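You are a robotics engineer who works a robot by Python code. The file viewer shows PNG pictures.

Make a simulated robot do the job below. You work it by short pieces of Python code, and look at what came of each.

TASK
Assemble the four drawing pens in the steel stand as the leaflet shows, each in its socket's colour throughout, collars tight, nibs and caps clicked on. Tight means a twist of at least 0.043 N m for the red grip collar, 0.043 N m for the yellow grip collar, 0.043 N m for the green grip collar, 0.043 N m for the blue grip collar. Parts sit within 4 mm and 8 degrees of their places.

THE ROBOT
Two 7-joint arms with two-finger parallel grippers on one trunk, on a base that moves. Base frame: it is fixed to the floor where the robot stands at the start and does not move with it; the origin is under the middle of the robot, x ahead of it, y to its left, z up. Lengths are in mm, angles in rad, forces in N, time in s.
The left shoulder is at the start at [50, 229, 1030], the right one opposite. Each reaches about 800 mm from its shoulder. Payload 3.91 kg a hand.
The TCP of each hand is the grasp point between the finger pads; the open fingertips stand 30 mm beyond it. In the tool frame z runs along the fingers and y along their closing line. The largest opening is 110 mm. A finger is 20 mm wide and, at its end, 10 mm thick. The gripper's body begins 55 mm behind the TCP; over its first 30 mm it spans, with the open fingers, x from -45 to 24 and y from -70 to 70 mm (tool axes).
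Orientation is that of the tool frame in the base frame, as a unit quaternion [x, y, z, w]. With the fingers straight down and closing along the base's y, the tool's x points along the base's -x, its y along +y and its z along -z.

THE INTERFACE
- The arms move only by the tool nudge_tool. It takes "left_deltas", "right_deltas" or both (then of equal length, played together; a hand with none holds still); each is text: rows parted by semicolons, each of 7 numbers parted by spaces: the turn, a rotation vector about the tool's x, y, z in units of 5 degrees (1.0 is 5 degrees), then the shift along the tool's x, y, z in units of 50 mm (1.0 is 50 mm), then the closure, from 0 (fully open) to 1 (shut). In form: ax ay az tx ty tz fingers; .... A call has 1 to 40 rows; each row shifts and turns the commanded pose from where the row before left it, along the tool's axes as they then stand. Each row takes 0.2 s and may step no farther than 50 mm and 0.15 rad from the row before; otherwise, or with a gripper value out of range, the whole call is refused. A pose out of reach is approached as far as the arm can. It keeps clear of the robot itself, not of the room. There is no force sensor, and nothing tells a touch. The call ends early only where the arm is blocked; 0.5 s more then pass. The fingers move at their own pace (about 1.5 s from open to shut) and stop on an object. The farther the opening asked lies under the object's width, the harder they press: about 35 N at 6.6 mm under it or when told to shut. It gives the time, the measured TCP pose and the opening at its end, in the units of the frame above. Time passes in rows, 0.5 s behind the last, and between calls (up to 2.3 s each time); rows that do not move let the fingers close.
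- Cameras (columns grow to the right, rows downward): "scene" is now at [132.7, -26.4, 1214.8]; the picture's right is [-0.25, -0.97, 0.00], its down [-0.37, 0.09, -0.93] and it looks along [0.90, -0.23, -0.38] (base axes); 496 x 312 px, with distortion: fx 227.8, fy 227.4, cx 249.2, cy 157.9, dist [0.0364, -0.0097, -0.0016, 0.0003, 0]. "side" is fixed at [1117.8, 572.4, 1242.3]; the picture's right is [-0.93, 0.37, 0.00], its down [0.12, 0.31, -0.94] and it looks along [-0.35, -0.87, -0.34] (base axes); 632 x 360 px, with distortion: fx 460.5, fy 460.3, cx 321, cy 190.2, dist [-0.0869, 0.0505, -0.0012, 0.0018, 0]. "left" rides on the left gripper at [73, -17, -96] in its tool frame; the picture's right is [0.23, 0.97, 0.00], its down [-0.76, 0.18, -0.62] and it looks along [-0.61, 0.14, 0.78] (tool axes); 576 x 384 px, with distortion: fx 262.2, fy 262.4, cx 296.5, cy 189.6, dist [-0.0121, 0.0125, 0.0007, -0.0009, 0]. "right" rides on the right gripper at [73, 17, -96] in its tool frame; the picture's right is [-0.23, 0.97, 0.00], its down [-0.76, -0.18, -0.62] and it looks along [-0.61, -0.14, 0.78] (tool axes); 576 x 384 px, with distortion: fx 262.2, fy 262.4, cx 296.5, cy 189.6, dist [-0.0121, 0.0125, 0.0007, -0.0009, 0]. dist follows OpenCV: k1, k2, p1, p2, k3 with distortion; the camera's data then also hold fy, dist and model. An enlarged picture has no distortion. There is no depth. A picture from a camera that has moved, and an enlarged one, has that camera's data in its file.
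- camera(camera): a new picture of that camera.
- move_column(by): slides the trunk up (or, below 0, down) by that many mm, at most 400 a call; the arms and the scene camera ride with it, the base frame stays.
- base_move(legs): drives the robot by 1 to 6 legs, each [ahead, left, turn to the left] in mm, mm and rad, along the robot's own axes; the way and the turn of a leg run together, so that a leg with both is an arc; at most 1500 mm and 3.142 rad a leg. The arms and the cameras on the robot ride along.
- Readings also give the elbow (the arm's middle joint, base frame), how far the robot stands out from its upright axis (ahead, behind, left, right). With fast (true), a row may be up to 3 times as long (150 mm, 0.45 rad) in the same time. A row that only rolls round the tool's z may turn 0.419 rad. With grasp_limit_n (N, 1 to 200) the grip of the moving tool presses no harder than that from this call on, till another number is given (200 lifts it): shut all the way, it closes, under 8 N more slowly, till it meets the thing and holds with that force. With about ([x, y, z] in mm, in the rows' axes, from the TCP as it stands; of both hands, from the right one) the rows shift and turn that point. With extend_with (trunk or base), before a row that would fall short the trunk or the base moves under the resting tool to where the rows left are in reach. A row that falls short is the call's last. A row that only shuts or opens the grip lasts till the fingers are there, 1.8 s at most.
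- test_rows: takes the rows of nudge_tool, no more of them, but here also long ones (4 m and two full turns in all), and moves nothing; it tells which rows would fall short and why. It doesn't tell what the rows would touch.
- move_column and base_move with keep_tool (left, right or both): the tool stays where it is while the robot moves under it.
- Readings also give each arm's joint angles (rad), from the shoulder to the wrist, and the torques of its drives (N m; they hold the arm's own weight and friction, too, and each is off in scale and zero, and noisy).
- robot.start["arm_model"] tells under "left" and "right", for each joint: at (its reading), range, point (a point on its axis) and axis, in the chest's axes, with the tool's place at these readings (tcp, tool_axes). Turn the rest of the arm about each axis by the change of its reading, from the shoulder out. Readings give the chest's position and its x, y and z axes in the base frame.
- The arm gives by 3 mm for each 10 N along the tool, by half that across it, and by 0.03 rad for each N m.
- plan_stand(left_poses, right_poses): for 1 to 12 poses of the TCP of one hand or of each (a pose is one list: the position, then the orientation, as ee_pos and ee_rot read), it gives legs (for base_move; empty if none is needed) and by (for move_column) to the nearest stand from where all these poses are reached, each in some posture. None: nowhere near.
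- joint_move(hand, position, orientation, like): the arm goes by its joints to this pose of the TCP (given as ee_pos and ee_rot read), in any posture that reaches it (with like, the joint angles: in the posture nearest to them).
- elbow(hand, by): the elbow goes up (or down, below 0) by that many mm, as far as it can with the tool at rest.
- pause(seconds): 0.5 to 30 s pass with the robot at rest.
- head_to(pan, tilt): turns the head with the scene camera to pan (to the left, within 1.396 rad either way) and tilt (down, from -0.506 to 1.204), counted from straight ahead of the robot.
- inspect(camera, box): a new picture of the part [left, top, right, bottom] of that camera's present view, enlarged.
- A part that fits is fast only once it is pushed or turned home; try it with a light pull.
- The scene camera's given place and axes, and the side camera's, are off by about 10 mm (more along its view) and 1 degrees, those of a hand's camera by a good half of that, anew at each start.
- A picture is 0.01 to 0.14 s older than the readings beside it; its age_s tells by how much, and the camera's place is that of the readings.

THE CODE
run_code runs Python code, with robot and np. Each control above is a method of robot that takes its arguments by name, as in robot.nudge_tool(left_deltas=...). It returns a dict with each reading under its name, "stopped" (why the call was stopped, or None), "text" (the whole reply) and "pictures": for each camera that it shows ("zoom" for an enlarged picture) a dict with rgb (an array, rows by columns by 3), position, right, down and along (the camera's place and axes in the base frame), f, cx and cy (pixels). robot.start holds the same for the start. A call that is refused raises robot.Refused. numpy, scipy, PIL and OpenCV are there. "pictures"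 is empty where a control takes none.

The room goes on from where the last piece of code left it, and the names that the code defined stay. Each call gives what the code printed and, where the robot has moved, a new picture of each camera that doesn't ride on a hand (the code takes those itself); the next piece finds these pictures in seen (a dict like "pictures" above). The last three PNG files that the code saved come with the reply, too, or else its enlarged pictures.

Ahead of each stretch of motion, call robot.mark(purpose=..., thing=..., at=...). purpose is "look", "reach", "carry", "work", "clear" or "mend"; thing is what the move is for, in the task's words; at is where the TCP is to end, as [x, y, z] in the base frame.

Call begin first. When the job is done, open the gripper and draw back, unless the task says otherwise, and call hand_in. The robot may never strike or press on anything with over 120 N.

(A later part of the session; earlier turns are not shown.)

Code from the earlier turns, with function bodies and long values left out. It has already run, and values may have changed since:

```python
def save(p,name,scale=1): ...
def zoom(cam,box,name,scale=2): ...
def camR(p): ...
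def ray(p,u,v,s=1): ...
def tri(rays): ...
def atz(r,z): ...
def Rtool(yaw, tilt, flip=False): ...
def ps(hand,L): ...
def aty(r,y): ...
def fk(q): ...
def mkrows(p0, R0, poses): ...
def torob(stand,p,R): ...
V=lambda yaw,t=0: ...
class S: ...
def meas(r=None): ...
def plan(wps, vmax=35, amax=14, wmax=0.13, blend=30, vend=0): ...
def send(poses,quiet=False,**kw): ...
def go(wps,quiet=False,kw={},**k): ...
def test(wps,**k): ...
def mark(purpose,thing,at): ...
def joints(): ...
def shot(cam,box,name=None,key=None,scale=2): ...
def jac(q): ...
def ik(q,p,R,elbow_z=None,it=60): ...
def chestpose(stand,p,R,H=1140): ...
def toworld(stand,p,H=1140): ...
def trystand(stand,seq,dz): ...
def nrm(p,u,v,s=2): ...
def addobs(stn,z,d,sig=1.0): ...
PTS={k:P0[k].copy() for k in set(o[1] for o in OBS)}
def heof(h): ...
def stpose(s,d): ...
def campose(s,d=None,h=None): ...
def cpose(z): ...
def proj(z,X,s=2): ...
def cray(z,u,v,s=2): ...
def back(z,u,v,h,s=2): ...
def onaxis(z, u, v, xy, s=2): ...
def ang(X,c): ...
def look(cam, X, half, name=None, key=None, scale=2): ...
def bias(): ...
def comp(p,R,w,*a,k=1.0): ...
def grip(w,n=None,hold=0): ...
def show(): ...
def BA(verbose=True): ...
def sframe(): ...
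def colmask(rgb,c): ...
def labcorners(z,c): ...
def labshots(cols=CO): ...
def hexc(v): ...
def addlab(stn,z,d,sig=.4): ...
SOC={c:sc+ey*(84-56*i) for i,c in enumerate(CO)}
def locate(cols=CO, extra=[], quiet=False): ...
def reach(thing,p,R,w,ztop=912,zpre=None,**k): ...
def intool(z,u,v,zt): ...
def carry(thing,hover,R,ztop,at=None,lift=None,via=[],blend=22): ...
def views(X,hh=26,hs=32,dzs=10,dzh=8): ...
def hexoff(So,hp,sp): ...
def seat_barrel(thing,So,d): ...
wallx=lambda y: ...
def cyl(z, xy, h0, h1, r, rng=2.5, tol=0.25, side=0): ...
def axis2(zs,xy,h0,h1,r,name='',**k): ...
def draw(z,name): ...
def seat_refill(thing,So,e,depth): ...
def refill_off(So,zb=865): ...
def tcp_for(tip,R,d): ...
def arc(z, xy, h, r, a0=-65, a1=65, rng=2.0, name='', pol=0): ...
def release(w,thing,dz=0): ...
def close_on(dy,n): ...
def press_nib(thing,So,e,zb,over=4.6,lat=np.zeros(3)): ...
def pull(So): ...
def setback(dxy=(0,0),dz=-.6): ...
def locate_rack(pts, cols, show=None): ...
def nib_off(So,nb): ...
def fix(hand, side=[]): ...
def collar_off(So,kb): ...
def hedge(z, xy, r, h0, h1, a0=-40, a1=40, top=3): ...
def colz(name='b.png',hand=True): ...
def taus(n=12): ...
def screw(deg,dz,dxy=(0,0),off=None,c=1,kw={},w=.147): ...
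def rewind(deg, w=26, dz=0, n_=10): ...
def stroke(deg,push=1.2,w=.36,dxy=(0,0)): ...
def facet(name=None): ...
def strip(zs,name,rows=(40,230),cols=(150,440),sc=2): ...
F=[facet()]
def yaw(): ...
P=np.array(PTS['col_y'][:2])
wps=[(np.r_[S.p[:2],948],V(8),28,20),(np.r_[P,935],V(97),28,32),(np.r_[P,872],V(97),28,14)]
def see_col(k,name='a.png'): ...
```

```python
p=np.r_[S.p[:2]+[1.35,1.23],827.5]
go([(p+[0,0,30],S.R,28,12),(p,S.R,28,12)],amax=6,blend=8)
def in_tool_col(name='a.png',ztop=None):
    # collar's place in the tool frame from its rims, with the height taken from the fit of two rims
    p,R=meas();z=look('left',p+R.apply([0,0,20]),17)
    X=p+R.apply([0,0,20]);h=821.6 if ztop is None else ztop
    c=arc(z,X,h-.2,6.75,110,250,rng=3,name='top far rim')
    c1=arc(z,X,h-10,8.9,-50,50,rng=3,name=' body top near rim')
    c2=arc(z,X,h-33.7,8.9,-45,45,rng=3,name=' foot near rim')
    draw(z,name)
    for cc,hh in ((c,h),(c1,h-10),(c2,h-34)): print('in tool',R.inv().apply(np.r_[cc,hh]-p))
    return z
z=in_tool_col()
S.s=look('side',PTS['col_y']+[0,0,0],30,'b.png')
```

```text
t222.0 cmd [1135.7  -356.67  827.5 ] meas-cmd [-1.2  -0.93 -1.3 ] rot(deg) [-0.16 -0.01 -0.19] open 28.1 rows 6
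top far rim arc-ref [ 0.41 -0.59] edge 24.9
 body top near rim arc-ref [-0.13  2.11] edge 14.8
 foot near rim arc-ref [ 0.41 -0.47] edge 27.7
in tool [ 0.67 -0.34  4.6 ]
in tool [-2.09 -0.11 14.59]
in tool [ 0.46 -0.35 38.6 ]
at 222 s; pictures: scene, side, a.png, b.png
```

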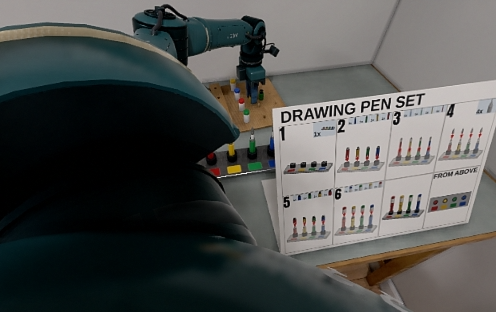

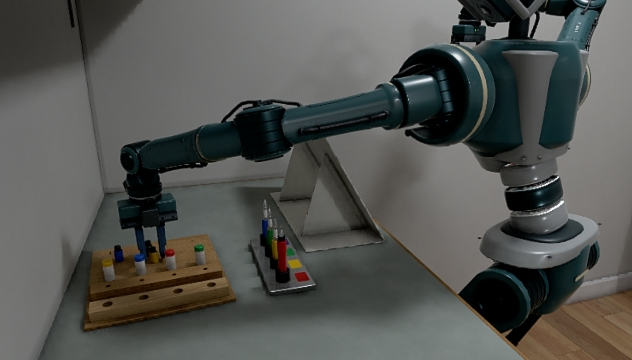

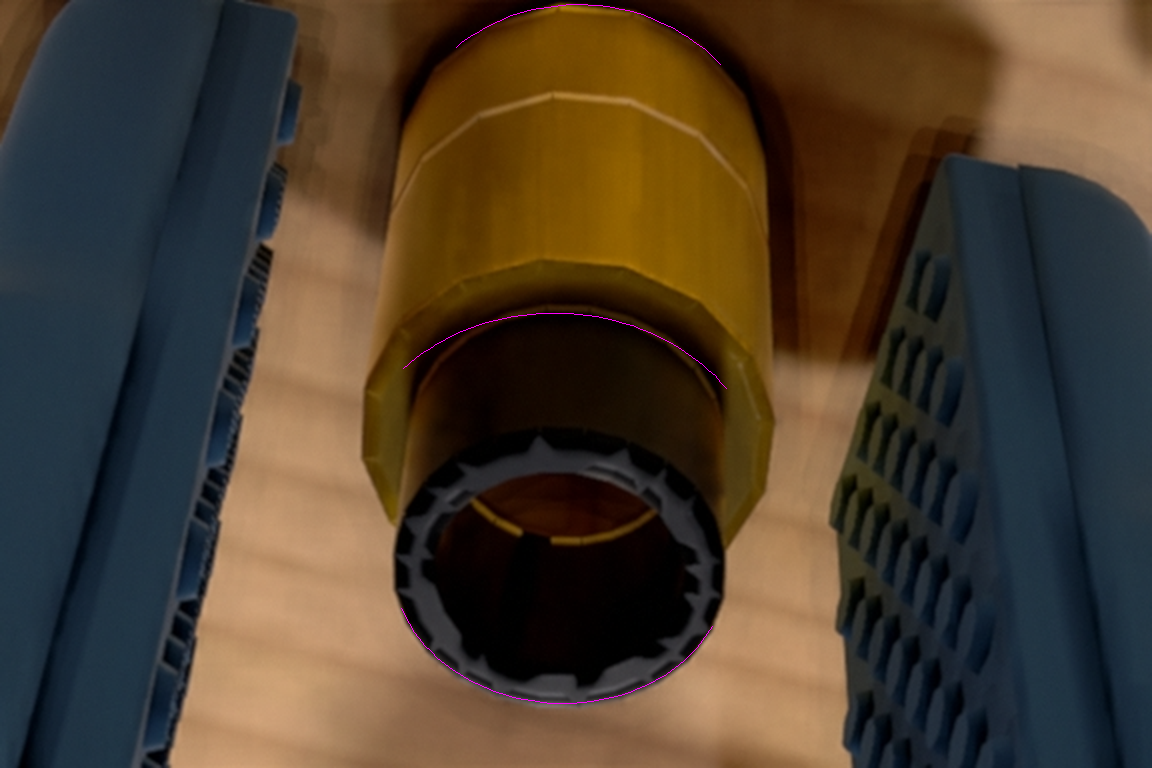

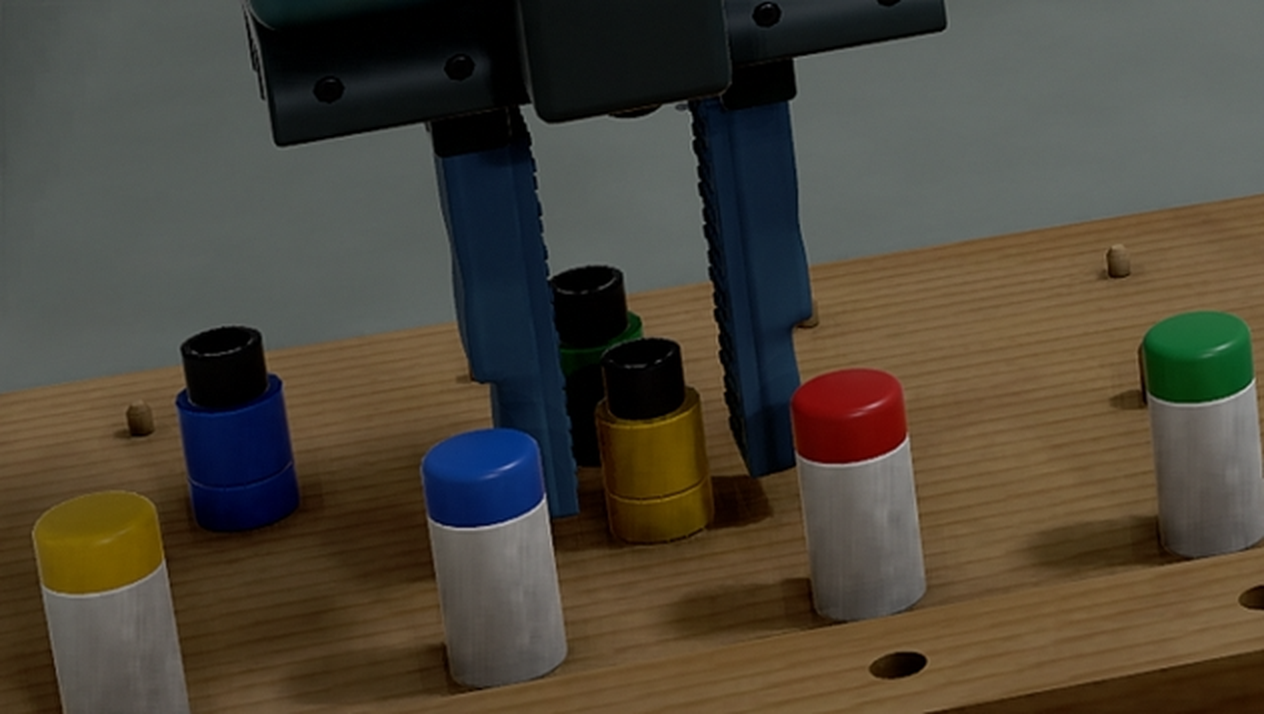

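```python
close_on(0,10)
So=np.array(SOC['y']);kt=np.array([.1,0,5.4]);kb=kt+[0,0,34]
mark('carry','yellow grip collar',[So[0],So[1],893])
hov=np.r_[So[:2]+[.7,.2],947.5]
wps=[(np.r_[S.p[:2],900],S.R,0,20),(np.r_[.5*(S.p[:2]+hov[:2]),962],V(94),0,32),(np.r_[hov[:2],962],V(92),0,32),(hov,V(92),0,10)]
print(test(wps,blend=25))
go(wps,blend=25)
def hover_col():
    global kt,kb
    locate()
    X=S.tp+S.tR.apply(kb)
    S.s=look('side',np.r_[So[:2],X[2]+5],20);S.h=look('left',X,20);S.h['pose']=S.cam
    e=hedge(S.s,X,8.9,X[2]-4,X[2]+28,top=6);print('side edges',e,'tool says bottom',X[2])
    c=arc(S.h,X,X[2]+33.8,6.75,110,250,rng=2.5,name='top far rim')
    b=arc(S.h,X,X[2]+.2,8.9,-50,50,rng=2.5,name='foot near rim')
    n=cyl(S.s,X,X[2]+1.5,X[2]+7,8.9,tol=.12);print('side lateral of collar vs tool estimate',n[4],'n',n[0])
    print('bottom - socket: by tool',X[:2]-So[:2],'by rim',b-So[:2],'top',c-So[:2])
    draw(S.h,'a.png');draw(S.s,'b.png')
hover_col();joints()
```

```text
t223.2 cmd [1135.7  -356.67  827.5 ] meas-cmd [-1.9  -0.83  0.1 ] rot(deg) [-0.16 -0.01 -0.19] open 16.5 rows 1
every row is in reach
t226.8 cmd [ 896.53 -240.12  947.5 ] meas-cmd [-1.63 -0.08  0.4 ] rot(deg) [-0.16  0.16 -0.06] open 16.5 rows 16
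located 8 rms 0.66 true [ 895.51 -239.89  948.06] true-cmd [-1.02  0.23  0.56] lean [-0.17 -0.18]
side edges [(908.14, 5.3), (916.46, 7.7), (917.1, 9.1), (931.46, 9.0), (932.18, 15.4), (933.06, 5.8)] tool says bottom 908.6611951084275
top far rim arc-ref [ 1.1  -2.38] edge 2.5
foot near rim arc-ref [ 0.38 -0.14] edge 16.8
side lateral of collar vs tool estimate 2.220446049250313e-15 n [-0.97  0.26]
bottom - socket: by tool [-0.43  0.2 ] by rim [-0.05  0.06] top [ 0.67 -2.18]
q [1.407, 1.909, -1.456, 2.271, -1.553, 1.504, 0.073] tau [3.45, 2.22, 5.16, 0.9, 0.15, -0.09, -0.17] elbow [889.2, 58.8, 1159.1] chest [399.0, -138.6, 1141.2]
at 227 s; pictures: scene, side, a.png, b.png
```

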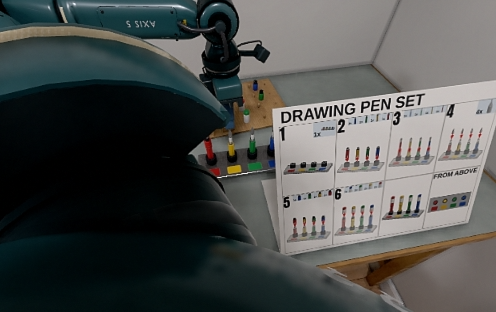

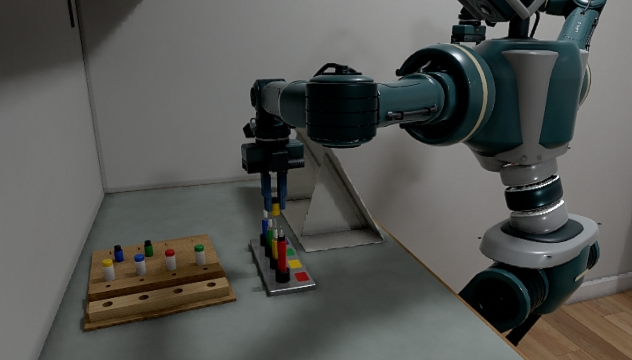

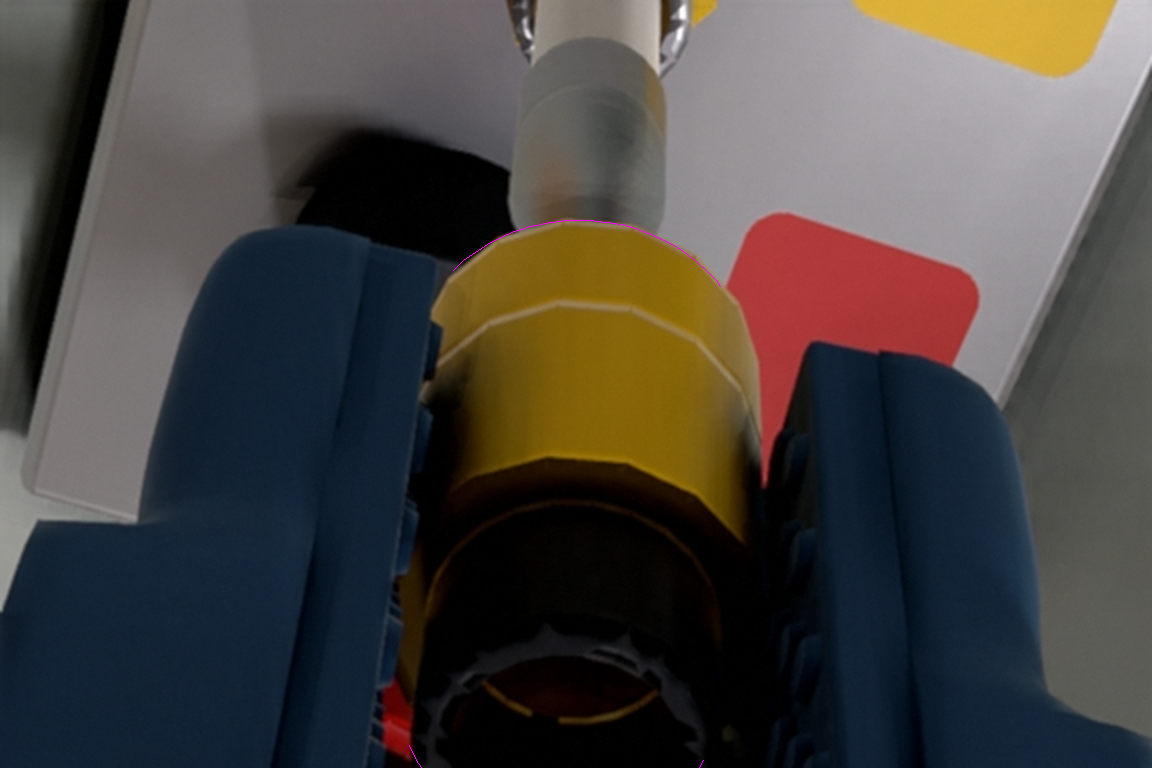

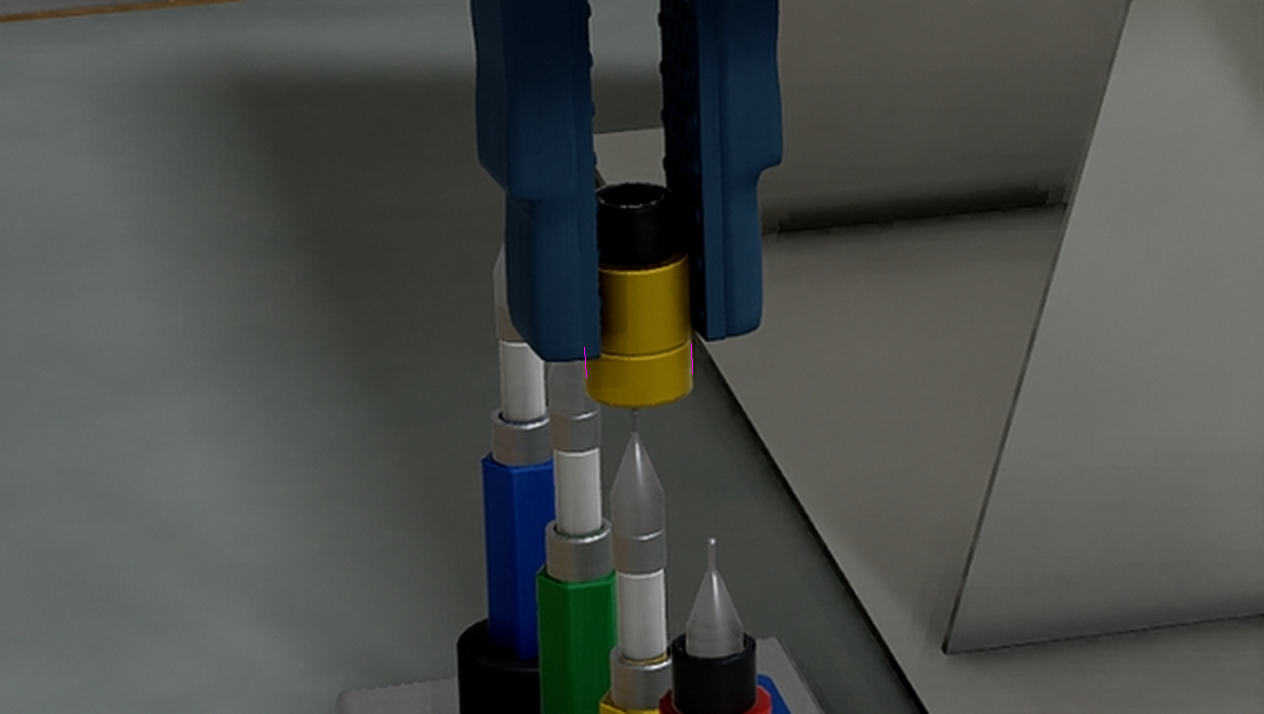

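```python
kb=kb+[0,0,.5];kt=kt+[0,0,.5]
p=S.p+[.15,-.1,0]
go([(p+[0,0,-44],S.R,0,9),(p+[0,0,-54.4],S.R,0,4)],amax=5,blend=2)
colz();joints();F=[facet()]
```

```text
t229.0 cmd [ 896.68 -240.22  893.1 ] meas-cmd [-0.98 -0.98  0.9 ] rot(deg) [-0.16 -0.   -0.06] open 16.5 rows 10
located 8 rms 0.86 true [ 895.37 -240.43  894.74] true-cmd [-1.32 -0.21  1.64] lean [-0.03 -0.22]
collar edges [(852.76, 7.0), (863.36, 5.9), (864.04, 8.1), (864.68, 3.5), (878.4, 7.9), (879.08, 13.3), (880.12, 6.5)]  tool says bottom 854.84
q [1.312, 1.876, -1.581, 2.25, -1.674, 1.321, 0.096] tau [2.83, 2.45, 3.76, 1.71, 0.12, -0.33, -0.11] elbow [893.1, 48.3, 1159.4] chest [398.6, -138.4, 1141.2]
at 229 s; pictures: scene, side, b.png, a.png
```

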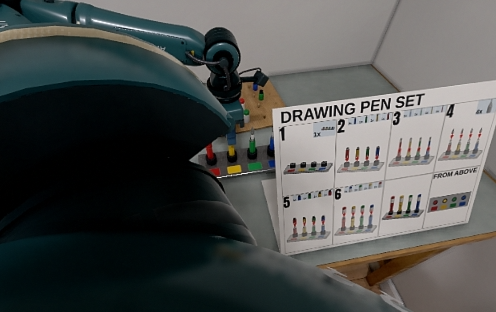

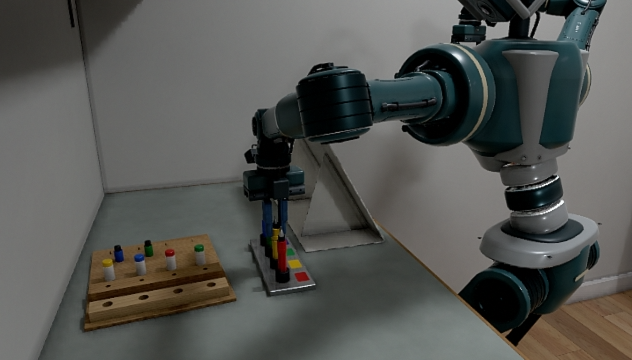

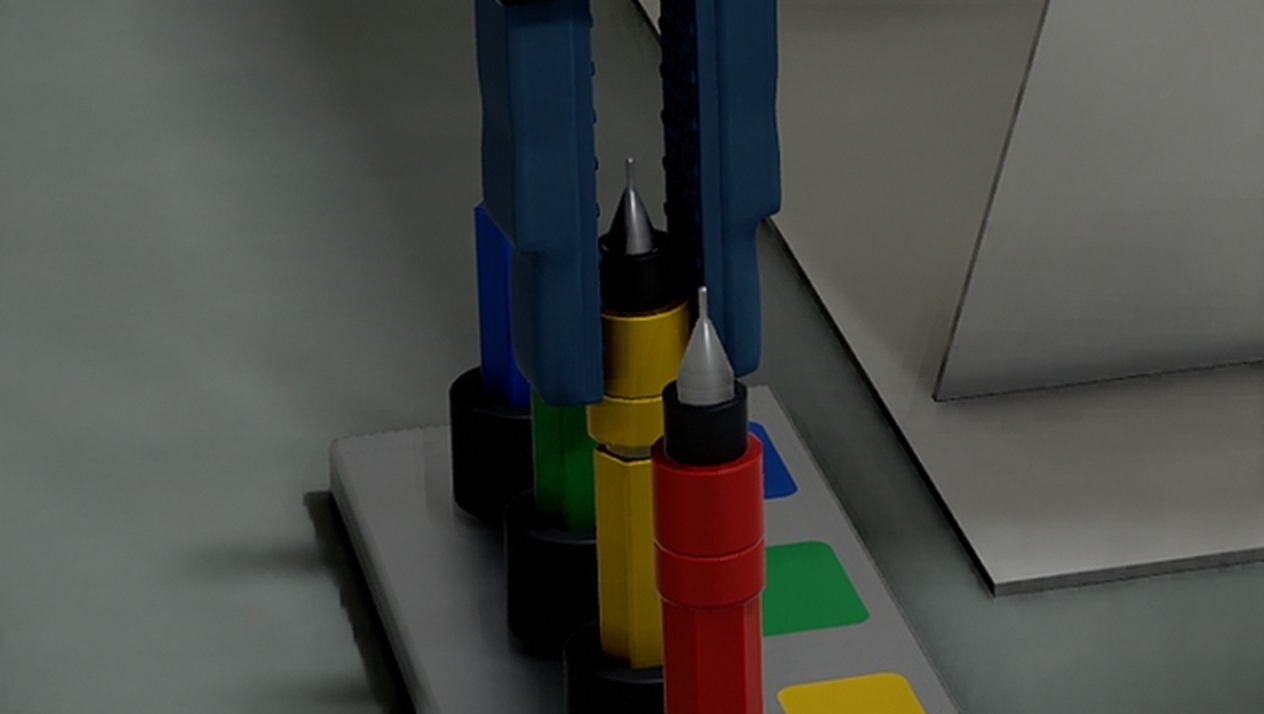

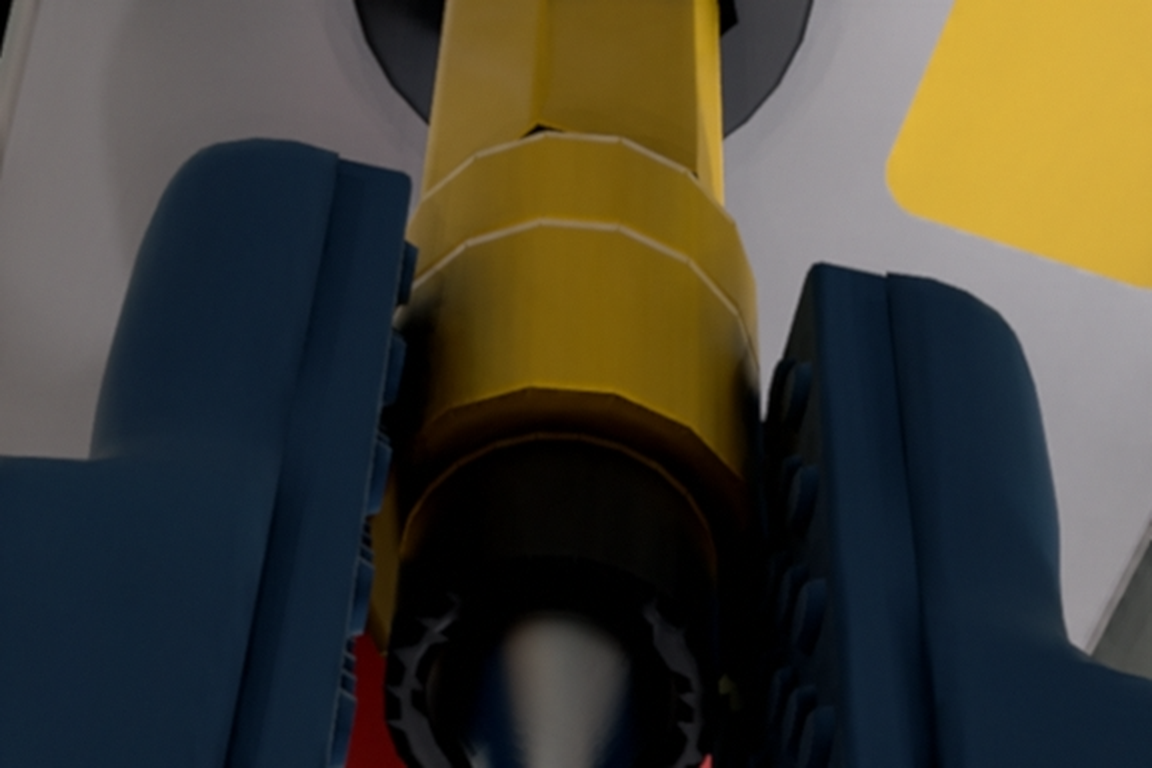

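```python
def gap():
    zs=look('side',np.r_[So[:2],868],10);S.s=zs
    return hedge(zs,So,8.9,850,855.5,top=2),hedge(zs,So,8.9,874,881,top=2)
def q7(): return S.last['left_joint angles'][6]
def t7(): return S.last['left_joint torques'][6]
mark('work','yellow grip collar',[So[0],So[1],890])
stroke(np.degrees(q7()+2.9),0,w=.4);print(gap(),q7(),t7())
rewind(333);F=[facet()];print(gap(),q7(),t7())
stroke(333,1.2,w=.4);F.append(facet());print(gap(),q7(),t7())
strip(F,'c.png');colz();joints()
```

```text
t231.3 cmd [ 896.68 -240.22  893.1 ] meas-cmd [-0.98 -0.48  0.4 ] rot(deg) [ 0.09 -0.07 -0.53] open 16.5 rows 9
([(851.96, 3.1), (852.72, 7.1)], [(877.8, 6.9), (878.52, 10.6)]) -2.904 -0.14
t236.5 cmd [ 896.68 -240.22  893.1 ] meas-cmd [-1.68 -0.98  0.2 ] rot(deg) [-0.18 -0.14 -0.18] open 17.7 rows 19
([(852.8, 6.4), (855.0, 3.2)], [(877.88, 6.2), (878.68, 12.1)]) 2.911 -0.14
t240.4 cmd [ 896.68 -240.22  891.9 ] meas-cmd [-1.18  0.12 -0.2 ] rot(deg) [ 0.09 -0.07 -0.36] open 17.7 rows 17
([(852.68, 8.9), (853.48, 5.2)], [(877.48, 9.6), (878.56, 7.6)]) -2.901 -0.16
located 12 rms 0.41 true [ 895.83 -240.38  892.12] true-cmd [-0.85 -0.16  0.22] lean [0.08 0.03]
collar edges [(852.68, 8.9), (853.48, 5.2), (862.48, 6.9), (876.76, 6.8), (877.48, 9.6), (878.56, 7.6), (889.0, 6.7)]  tool says bottom 852.22
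q [1.229, 1.878, -1.517, 2.251, -1.665, 1.295, -2.901] tau [3.48, 3.8, 4.79, 1.53, 0.09, -0.17, -0.16] elbow [892.4, 50.5, 1165.3] chest [397.0, -138.7, 1139.6]
at 240 s; pictures: scene, side, c.png, b.png, a.png
```

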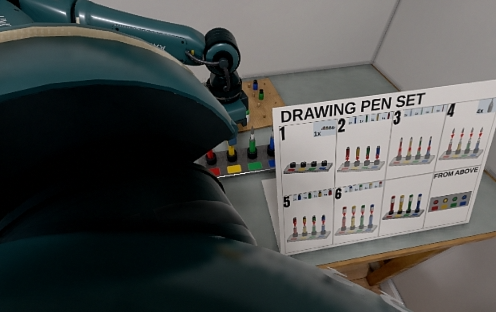

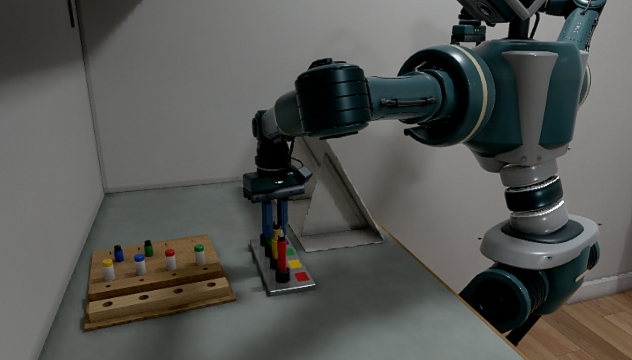

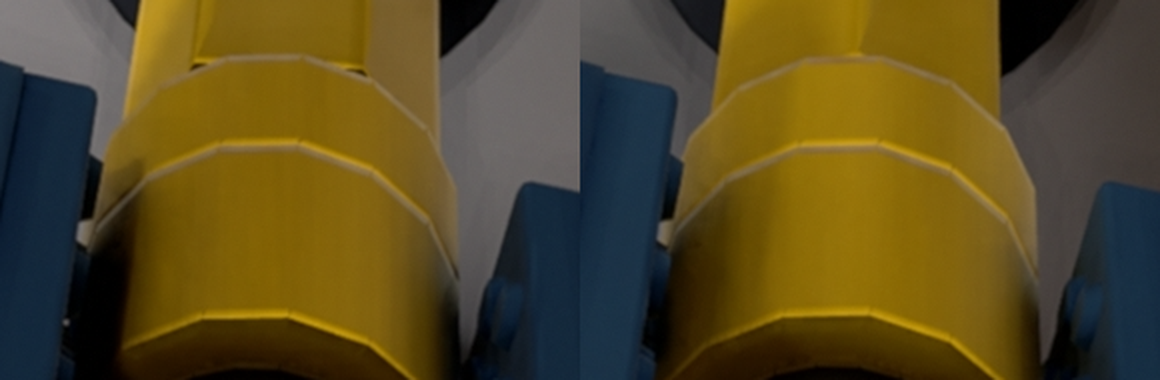

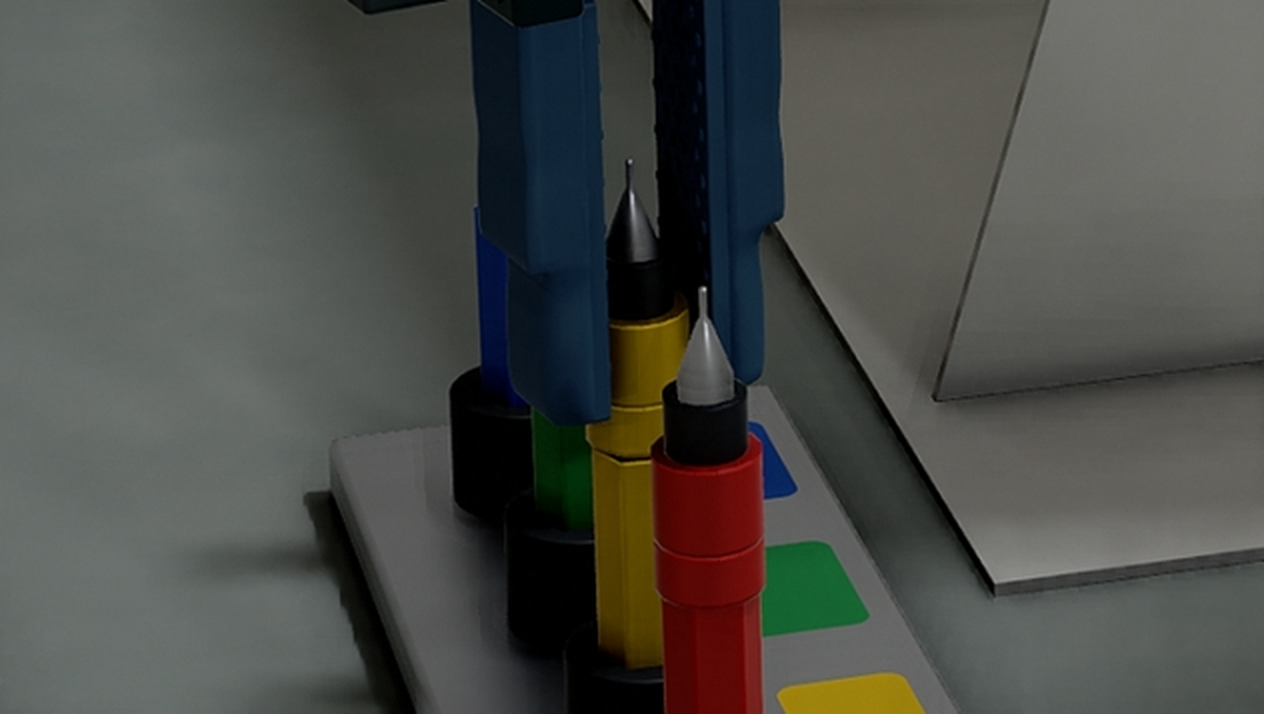

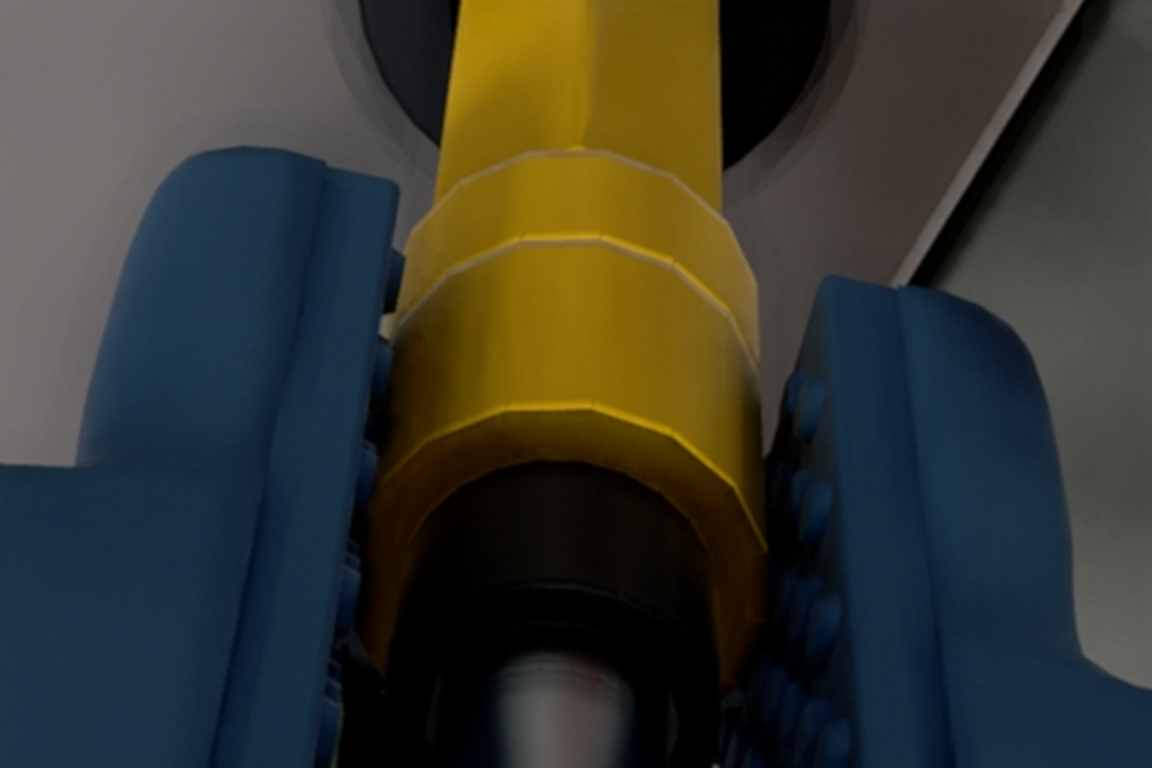

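```python
rewind(333);print(gap(),q7(),t7())
stroke(333,1.1,w=.4);print(gap(),q7(),t7())
rewind(310);F=[facet()];print(gap(),q7(),t7())
stroke(276,.9,w=.36);F.append(facet());print(gap(),q7(),t7())
strip(F,'c.png');colz();joints()
```

```text
t245.4 cmd [ 896.68 -240.22  891.9 ] meas-cmd [-1.28  0.02 -0.3 ] rot(deg) [-0.25 -0.04 -0.34] open 17.1 rows 19
([(852.76, 9.2), (853.6, 5.8)], [(876.92, 7.7), (877.64, 13.8)]) 2.906 -0.1
t249.2 cmd [ 896.68 -240.22  890.8 ] meas-cmd [-1.48  0.52 -0.5 ] rot(deg) [-0.06 -0.25 -0.36] open 17.1 rows 17
([(851.76, 2.6), (852.44, 4.1)], [(876.52, 9.4), (877.6, 6.9)]) -2.901 -0.2
t254.1 cmd [ 896.68 -240.22  890.8 ] meas-cmd [-1.98  0.42 -0.3 ] rot(deg) [-0.1  -0.05 -0.18] open 17.5 rows 18
([(852.52, 3.9), (853.2, 2.4)], [(875.96, 5.7), (876.68, 9.7)]) 2.506 -0.18
t257.7 cmd [ 896.68 -240.22  889.9 ] meas-cmd [-1.58  0.42  2.  ] rot(deg) [-0.04 -0.11 -0.5 ] open 17.1 rows 16
([(851.8, 2.6), (855.12, 2.1)], [(876.2, 1.2), (877.48, 2.4)]) -2.306 -0.17
located 13 rms 0.46 true [ 895.83 -240.15  890.37] true-cmd [-0.86  0.07  0.47] lean [ 0.1  -0.04]
collar edges [(851.8, 2.7), (852.52, 2.0), (853.28, 1.7), (855.12, 2.2), (855.84, 3.0), (865.8, 2.0), (877.48, 2.3)]  tool says bottom 850.47
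q [1.257, 1.874, -1.552, 2.25, -1.679, 1.292, -2.306] tau [3.59, 4.18, 4.96, 1.93, 0.01, -0.28, -0.17] elbow [897.8, 46.1, 1166.3] chest [398.6, -138.5, 1142.3]
at 258 s; pictures: scene, side, c.png, b.png, a.png
```

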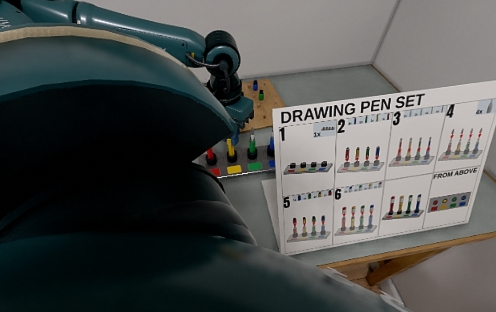

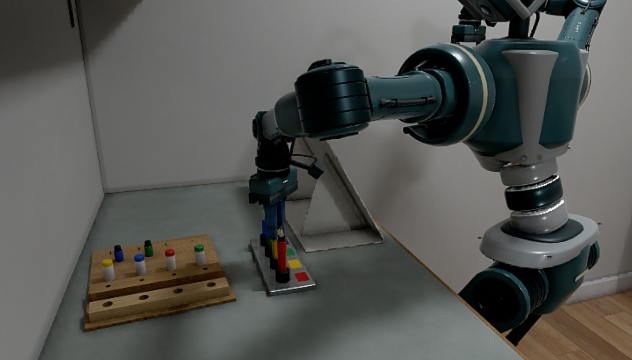

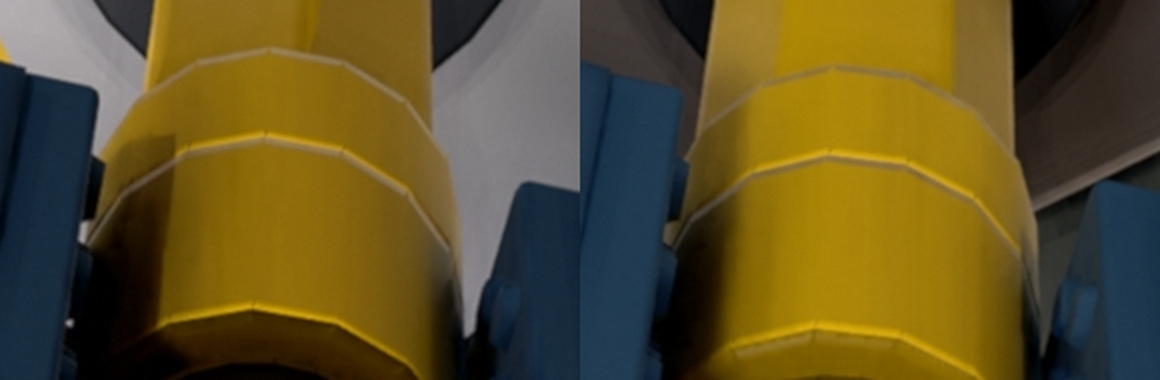

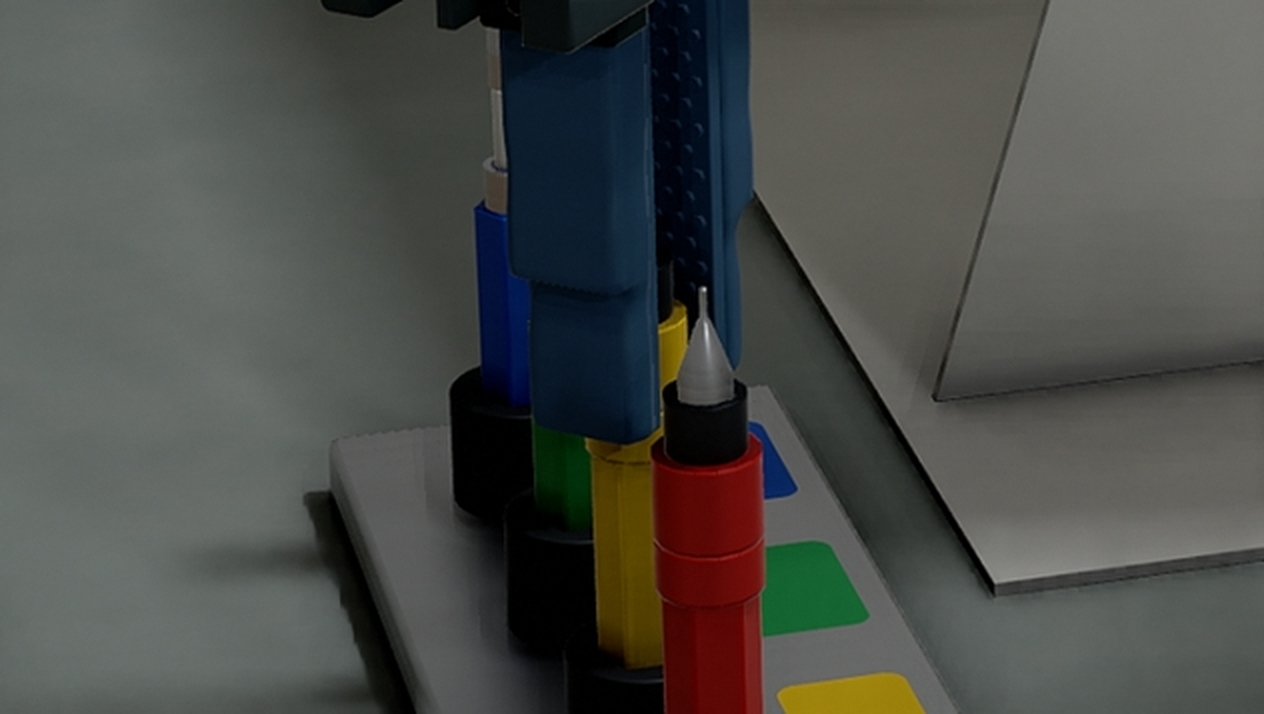

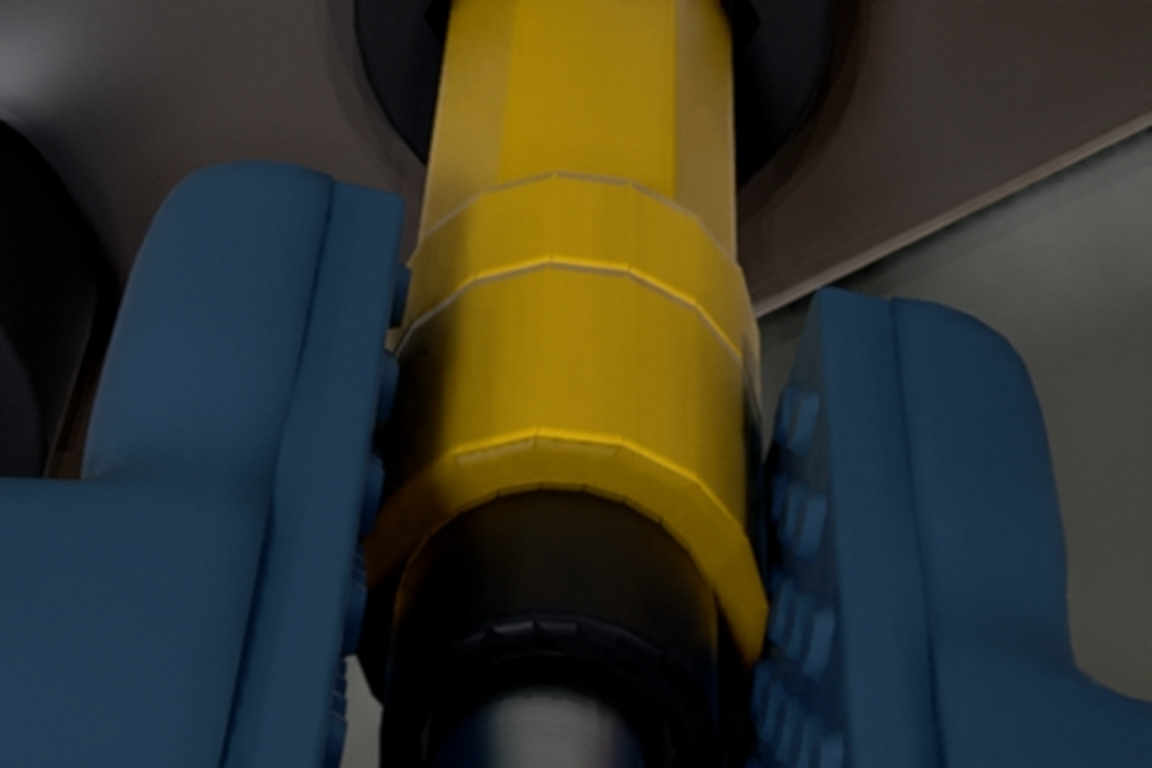

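```python
stroke(34,0,w=.2);F.append(facet());print(gap(),q7(),t7())
strip(F,'c.png');colz(hand=False);joints()
```

```text
t258.9 cmd [ 896.68 -240.22  889.9 ] meas-cmd [-1.28  0.12  2.  ] rot(deg) [-0.15 -0.18 -0.28] open 17.8 rows 4
([(851.8, 2.2), (852.52, 2.0)], [(875.36, 7.1), (876.12, 11.2)]) -2.897 -0.22
located 12 rms 0.39 true [ 895.98 -240.54  890.19] true-cmd [-0.71 -0.33  0.29] lean [ 0.2  -0.14]
collar edges [(860.4, 5.5), (861.04, 8.0), (861.72, 2.9), (875.36, 7.0), (876.12, 11.2), (877.16, 5.7), (887.52, 4.3)]  tool says bottom 850.29
q [1.23, 1.878, -1.52, 2.251, -1.67, 1.292, -2.897] tau [3.37, 4.45, 5.01, 1.67, 0.03, -0.32, -0.22] elbow [892.0, 48.7, 1163.7] chest [397.1, -139.1, 1138.2]
at 259 s; pictures: scene, side, c.png, b.png
```

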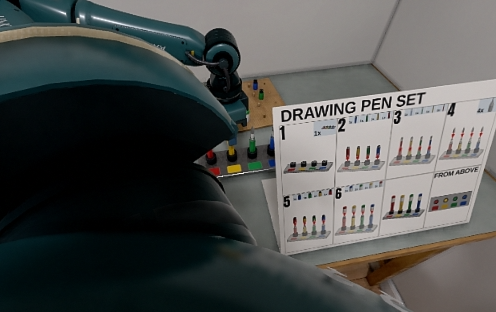

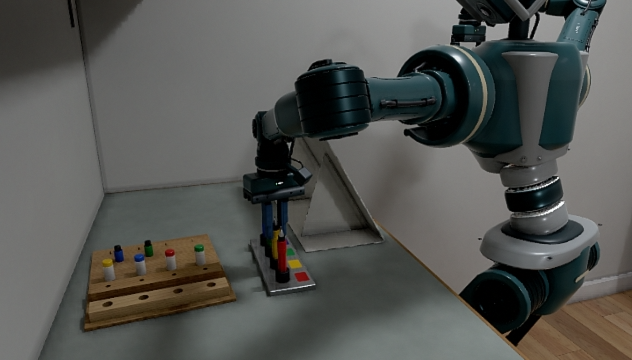

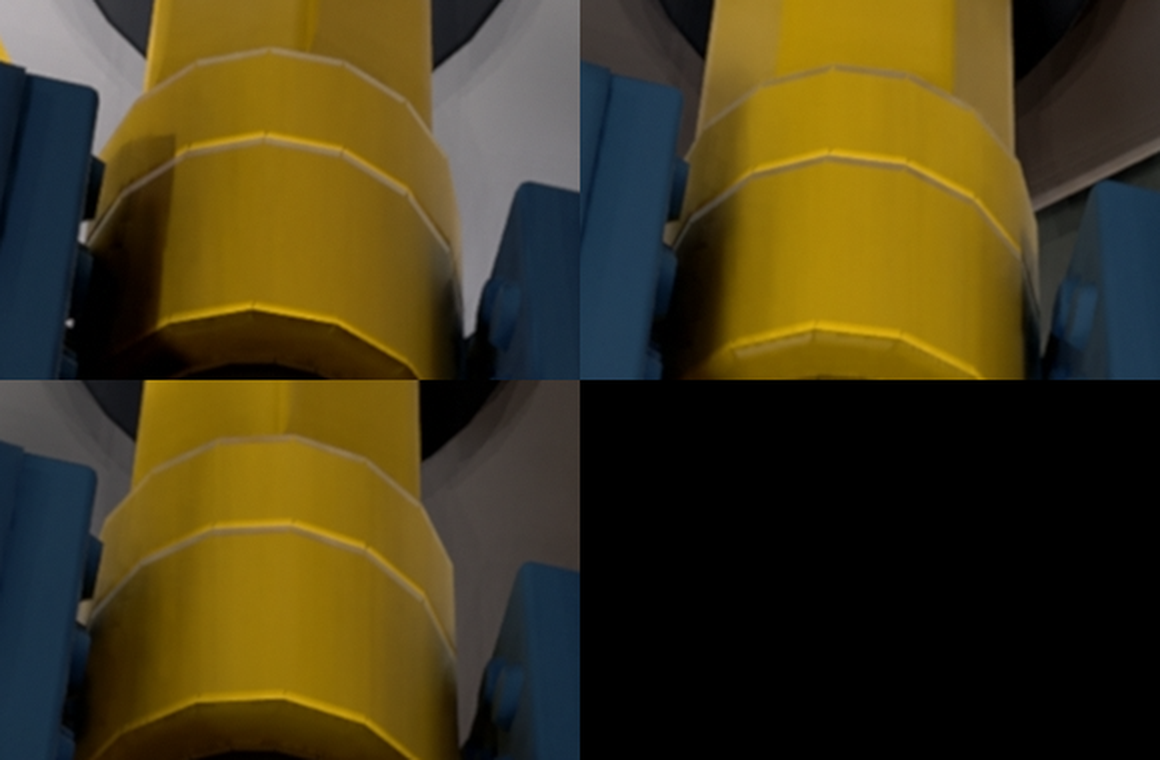

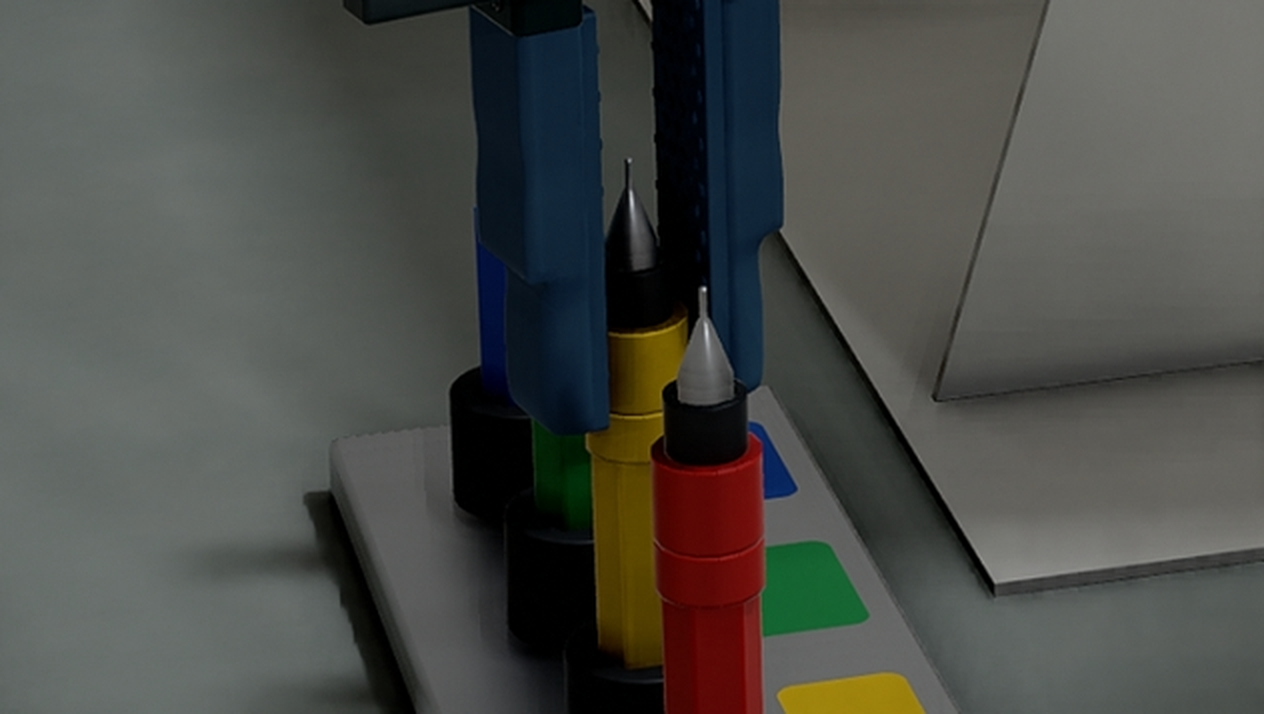

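```python
def t7s(n=6):
    T=[]
    for i in range(n):
        r=robot.pause(seconds=.5);T.append(r['left_joint torques'][6])
    return np.round(T,2),np.mean(T)
print(t7s(5))
print([ (round(r['clock']),r['left_joint torques'][6]) for p,R,r in S.log[-60:]])
```

```text
(array([-0.17, -0.23, -0.2 , -0.21, -0.2 ]), np.float64(-0.202))
[(104, -0.13), (106, -0.14), (108, -0.18), (110, -0.1), (113, -0.13), (114, -0.08), (116, -0.2), (119, -0.15), (120, -0.18), (123, -0.17), (125, -0.2), (126, -0.18), (127, -0.18), (128, -0.12), (131, -0.09), (133, -0.13), (137, -0.17), (139, -0.08), (140, -0.19), (141, -0.09), (142, -0.14), (146, -0.15), (148, -0.1), (148, -0.08), (154, -0.09), (155, -0.14), (156, -0.1), (157, -0.09), (158, -0.18), (161, -0.11), (163, -0.1), (164, -0.14), (169, -0.2), (170, -0.13), (172, -0.09), (176, -0.19), (181, -0.15), (186, -0.17), (191, -0.18), (195, -0.19), (200, -0.12), (205, -0.17), (210, -0.16), (212, -0.28), (214, -0.27), (215, -0.29), (216, -0.16), (220, -0.16), (222, -0.15), (223, -0.14), (227, -0.17), (229, -0.11), (231, -0.14), (236, -0.14), (240, -0.16), (245, -0.1), (249, -0.2), (254, -0.18), (258, -0.17), (259, -0.22)]
at 262 s; pictures: scene, side
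```

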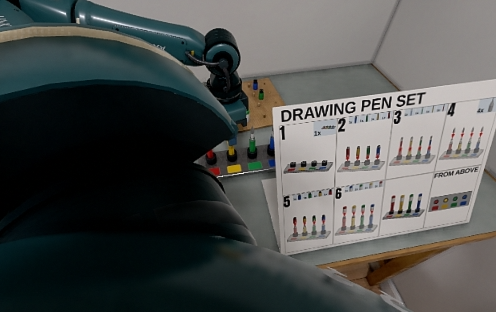

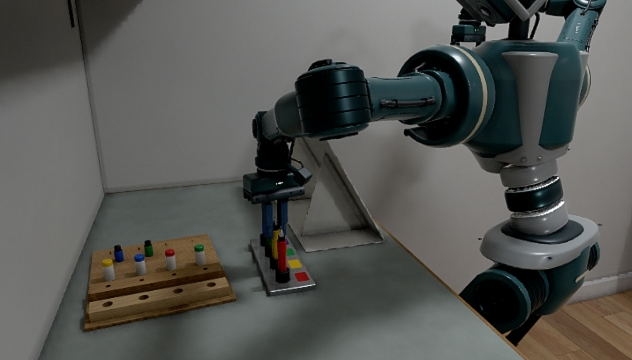

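```python
mark('work','yellow grip collar',[So[0],So[1],890])
rewind(57,n_=16);F=[facet()];print(q7(),t7())
stroke(57,0,w=.2);F.append(facet());print(gap(),q7(),t7());print(t7s(2))
strip(F,'c.png');colz(hand=False);joints()
```

```text
t264.1 cmd [ 896.68 -240.22  889.9 ] meas-cmd [-1.48  0.12  1.6 ] rot(deg) [ 0.05  0.22 -0.41] open 17.6 rows 7
-1.908 -0.13
t265.9 cmd [ 896.68 -240.22  889.9 ] meas-cmd [-1.38  0.42  1.7 ] rot(deg) [-0.09  0.07 -0.04] open 17.6 rows 6
([(851.84, 2.2), (852.56, 2.1)], [(875.36, 6.7), (876.12, 11.1)]) -2.897 -0.19
(array([-0.23, -0.26]), np.float64(-0.245))
located 12 rms 0.40 true [ 895.91 -240.2   889.98] true-cmd [-0.77  0.02  0.08] lean [-0.05 -0.09]
collar edges [(860.36, 5.3), (861.04, 7.7), (861.68, 2.7), (875.36, 6.9), (876.08, 11.0), (877.12, 5.0), (887.56, 4.3)]  tool says bottom 850.08
q [1.229, 1.876, -1.524, 2.248, -1.667, 1.286, -2.897] tau [4.12, 4.35, 4.9, 1.68, 0.18, -0.2, -0.19] elbow [893.6, 51.2, 1164.8] chest [397.6, -137.8, 1139.6]
at 267 s; pictures: scene, side, c.png, b.png
```

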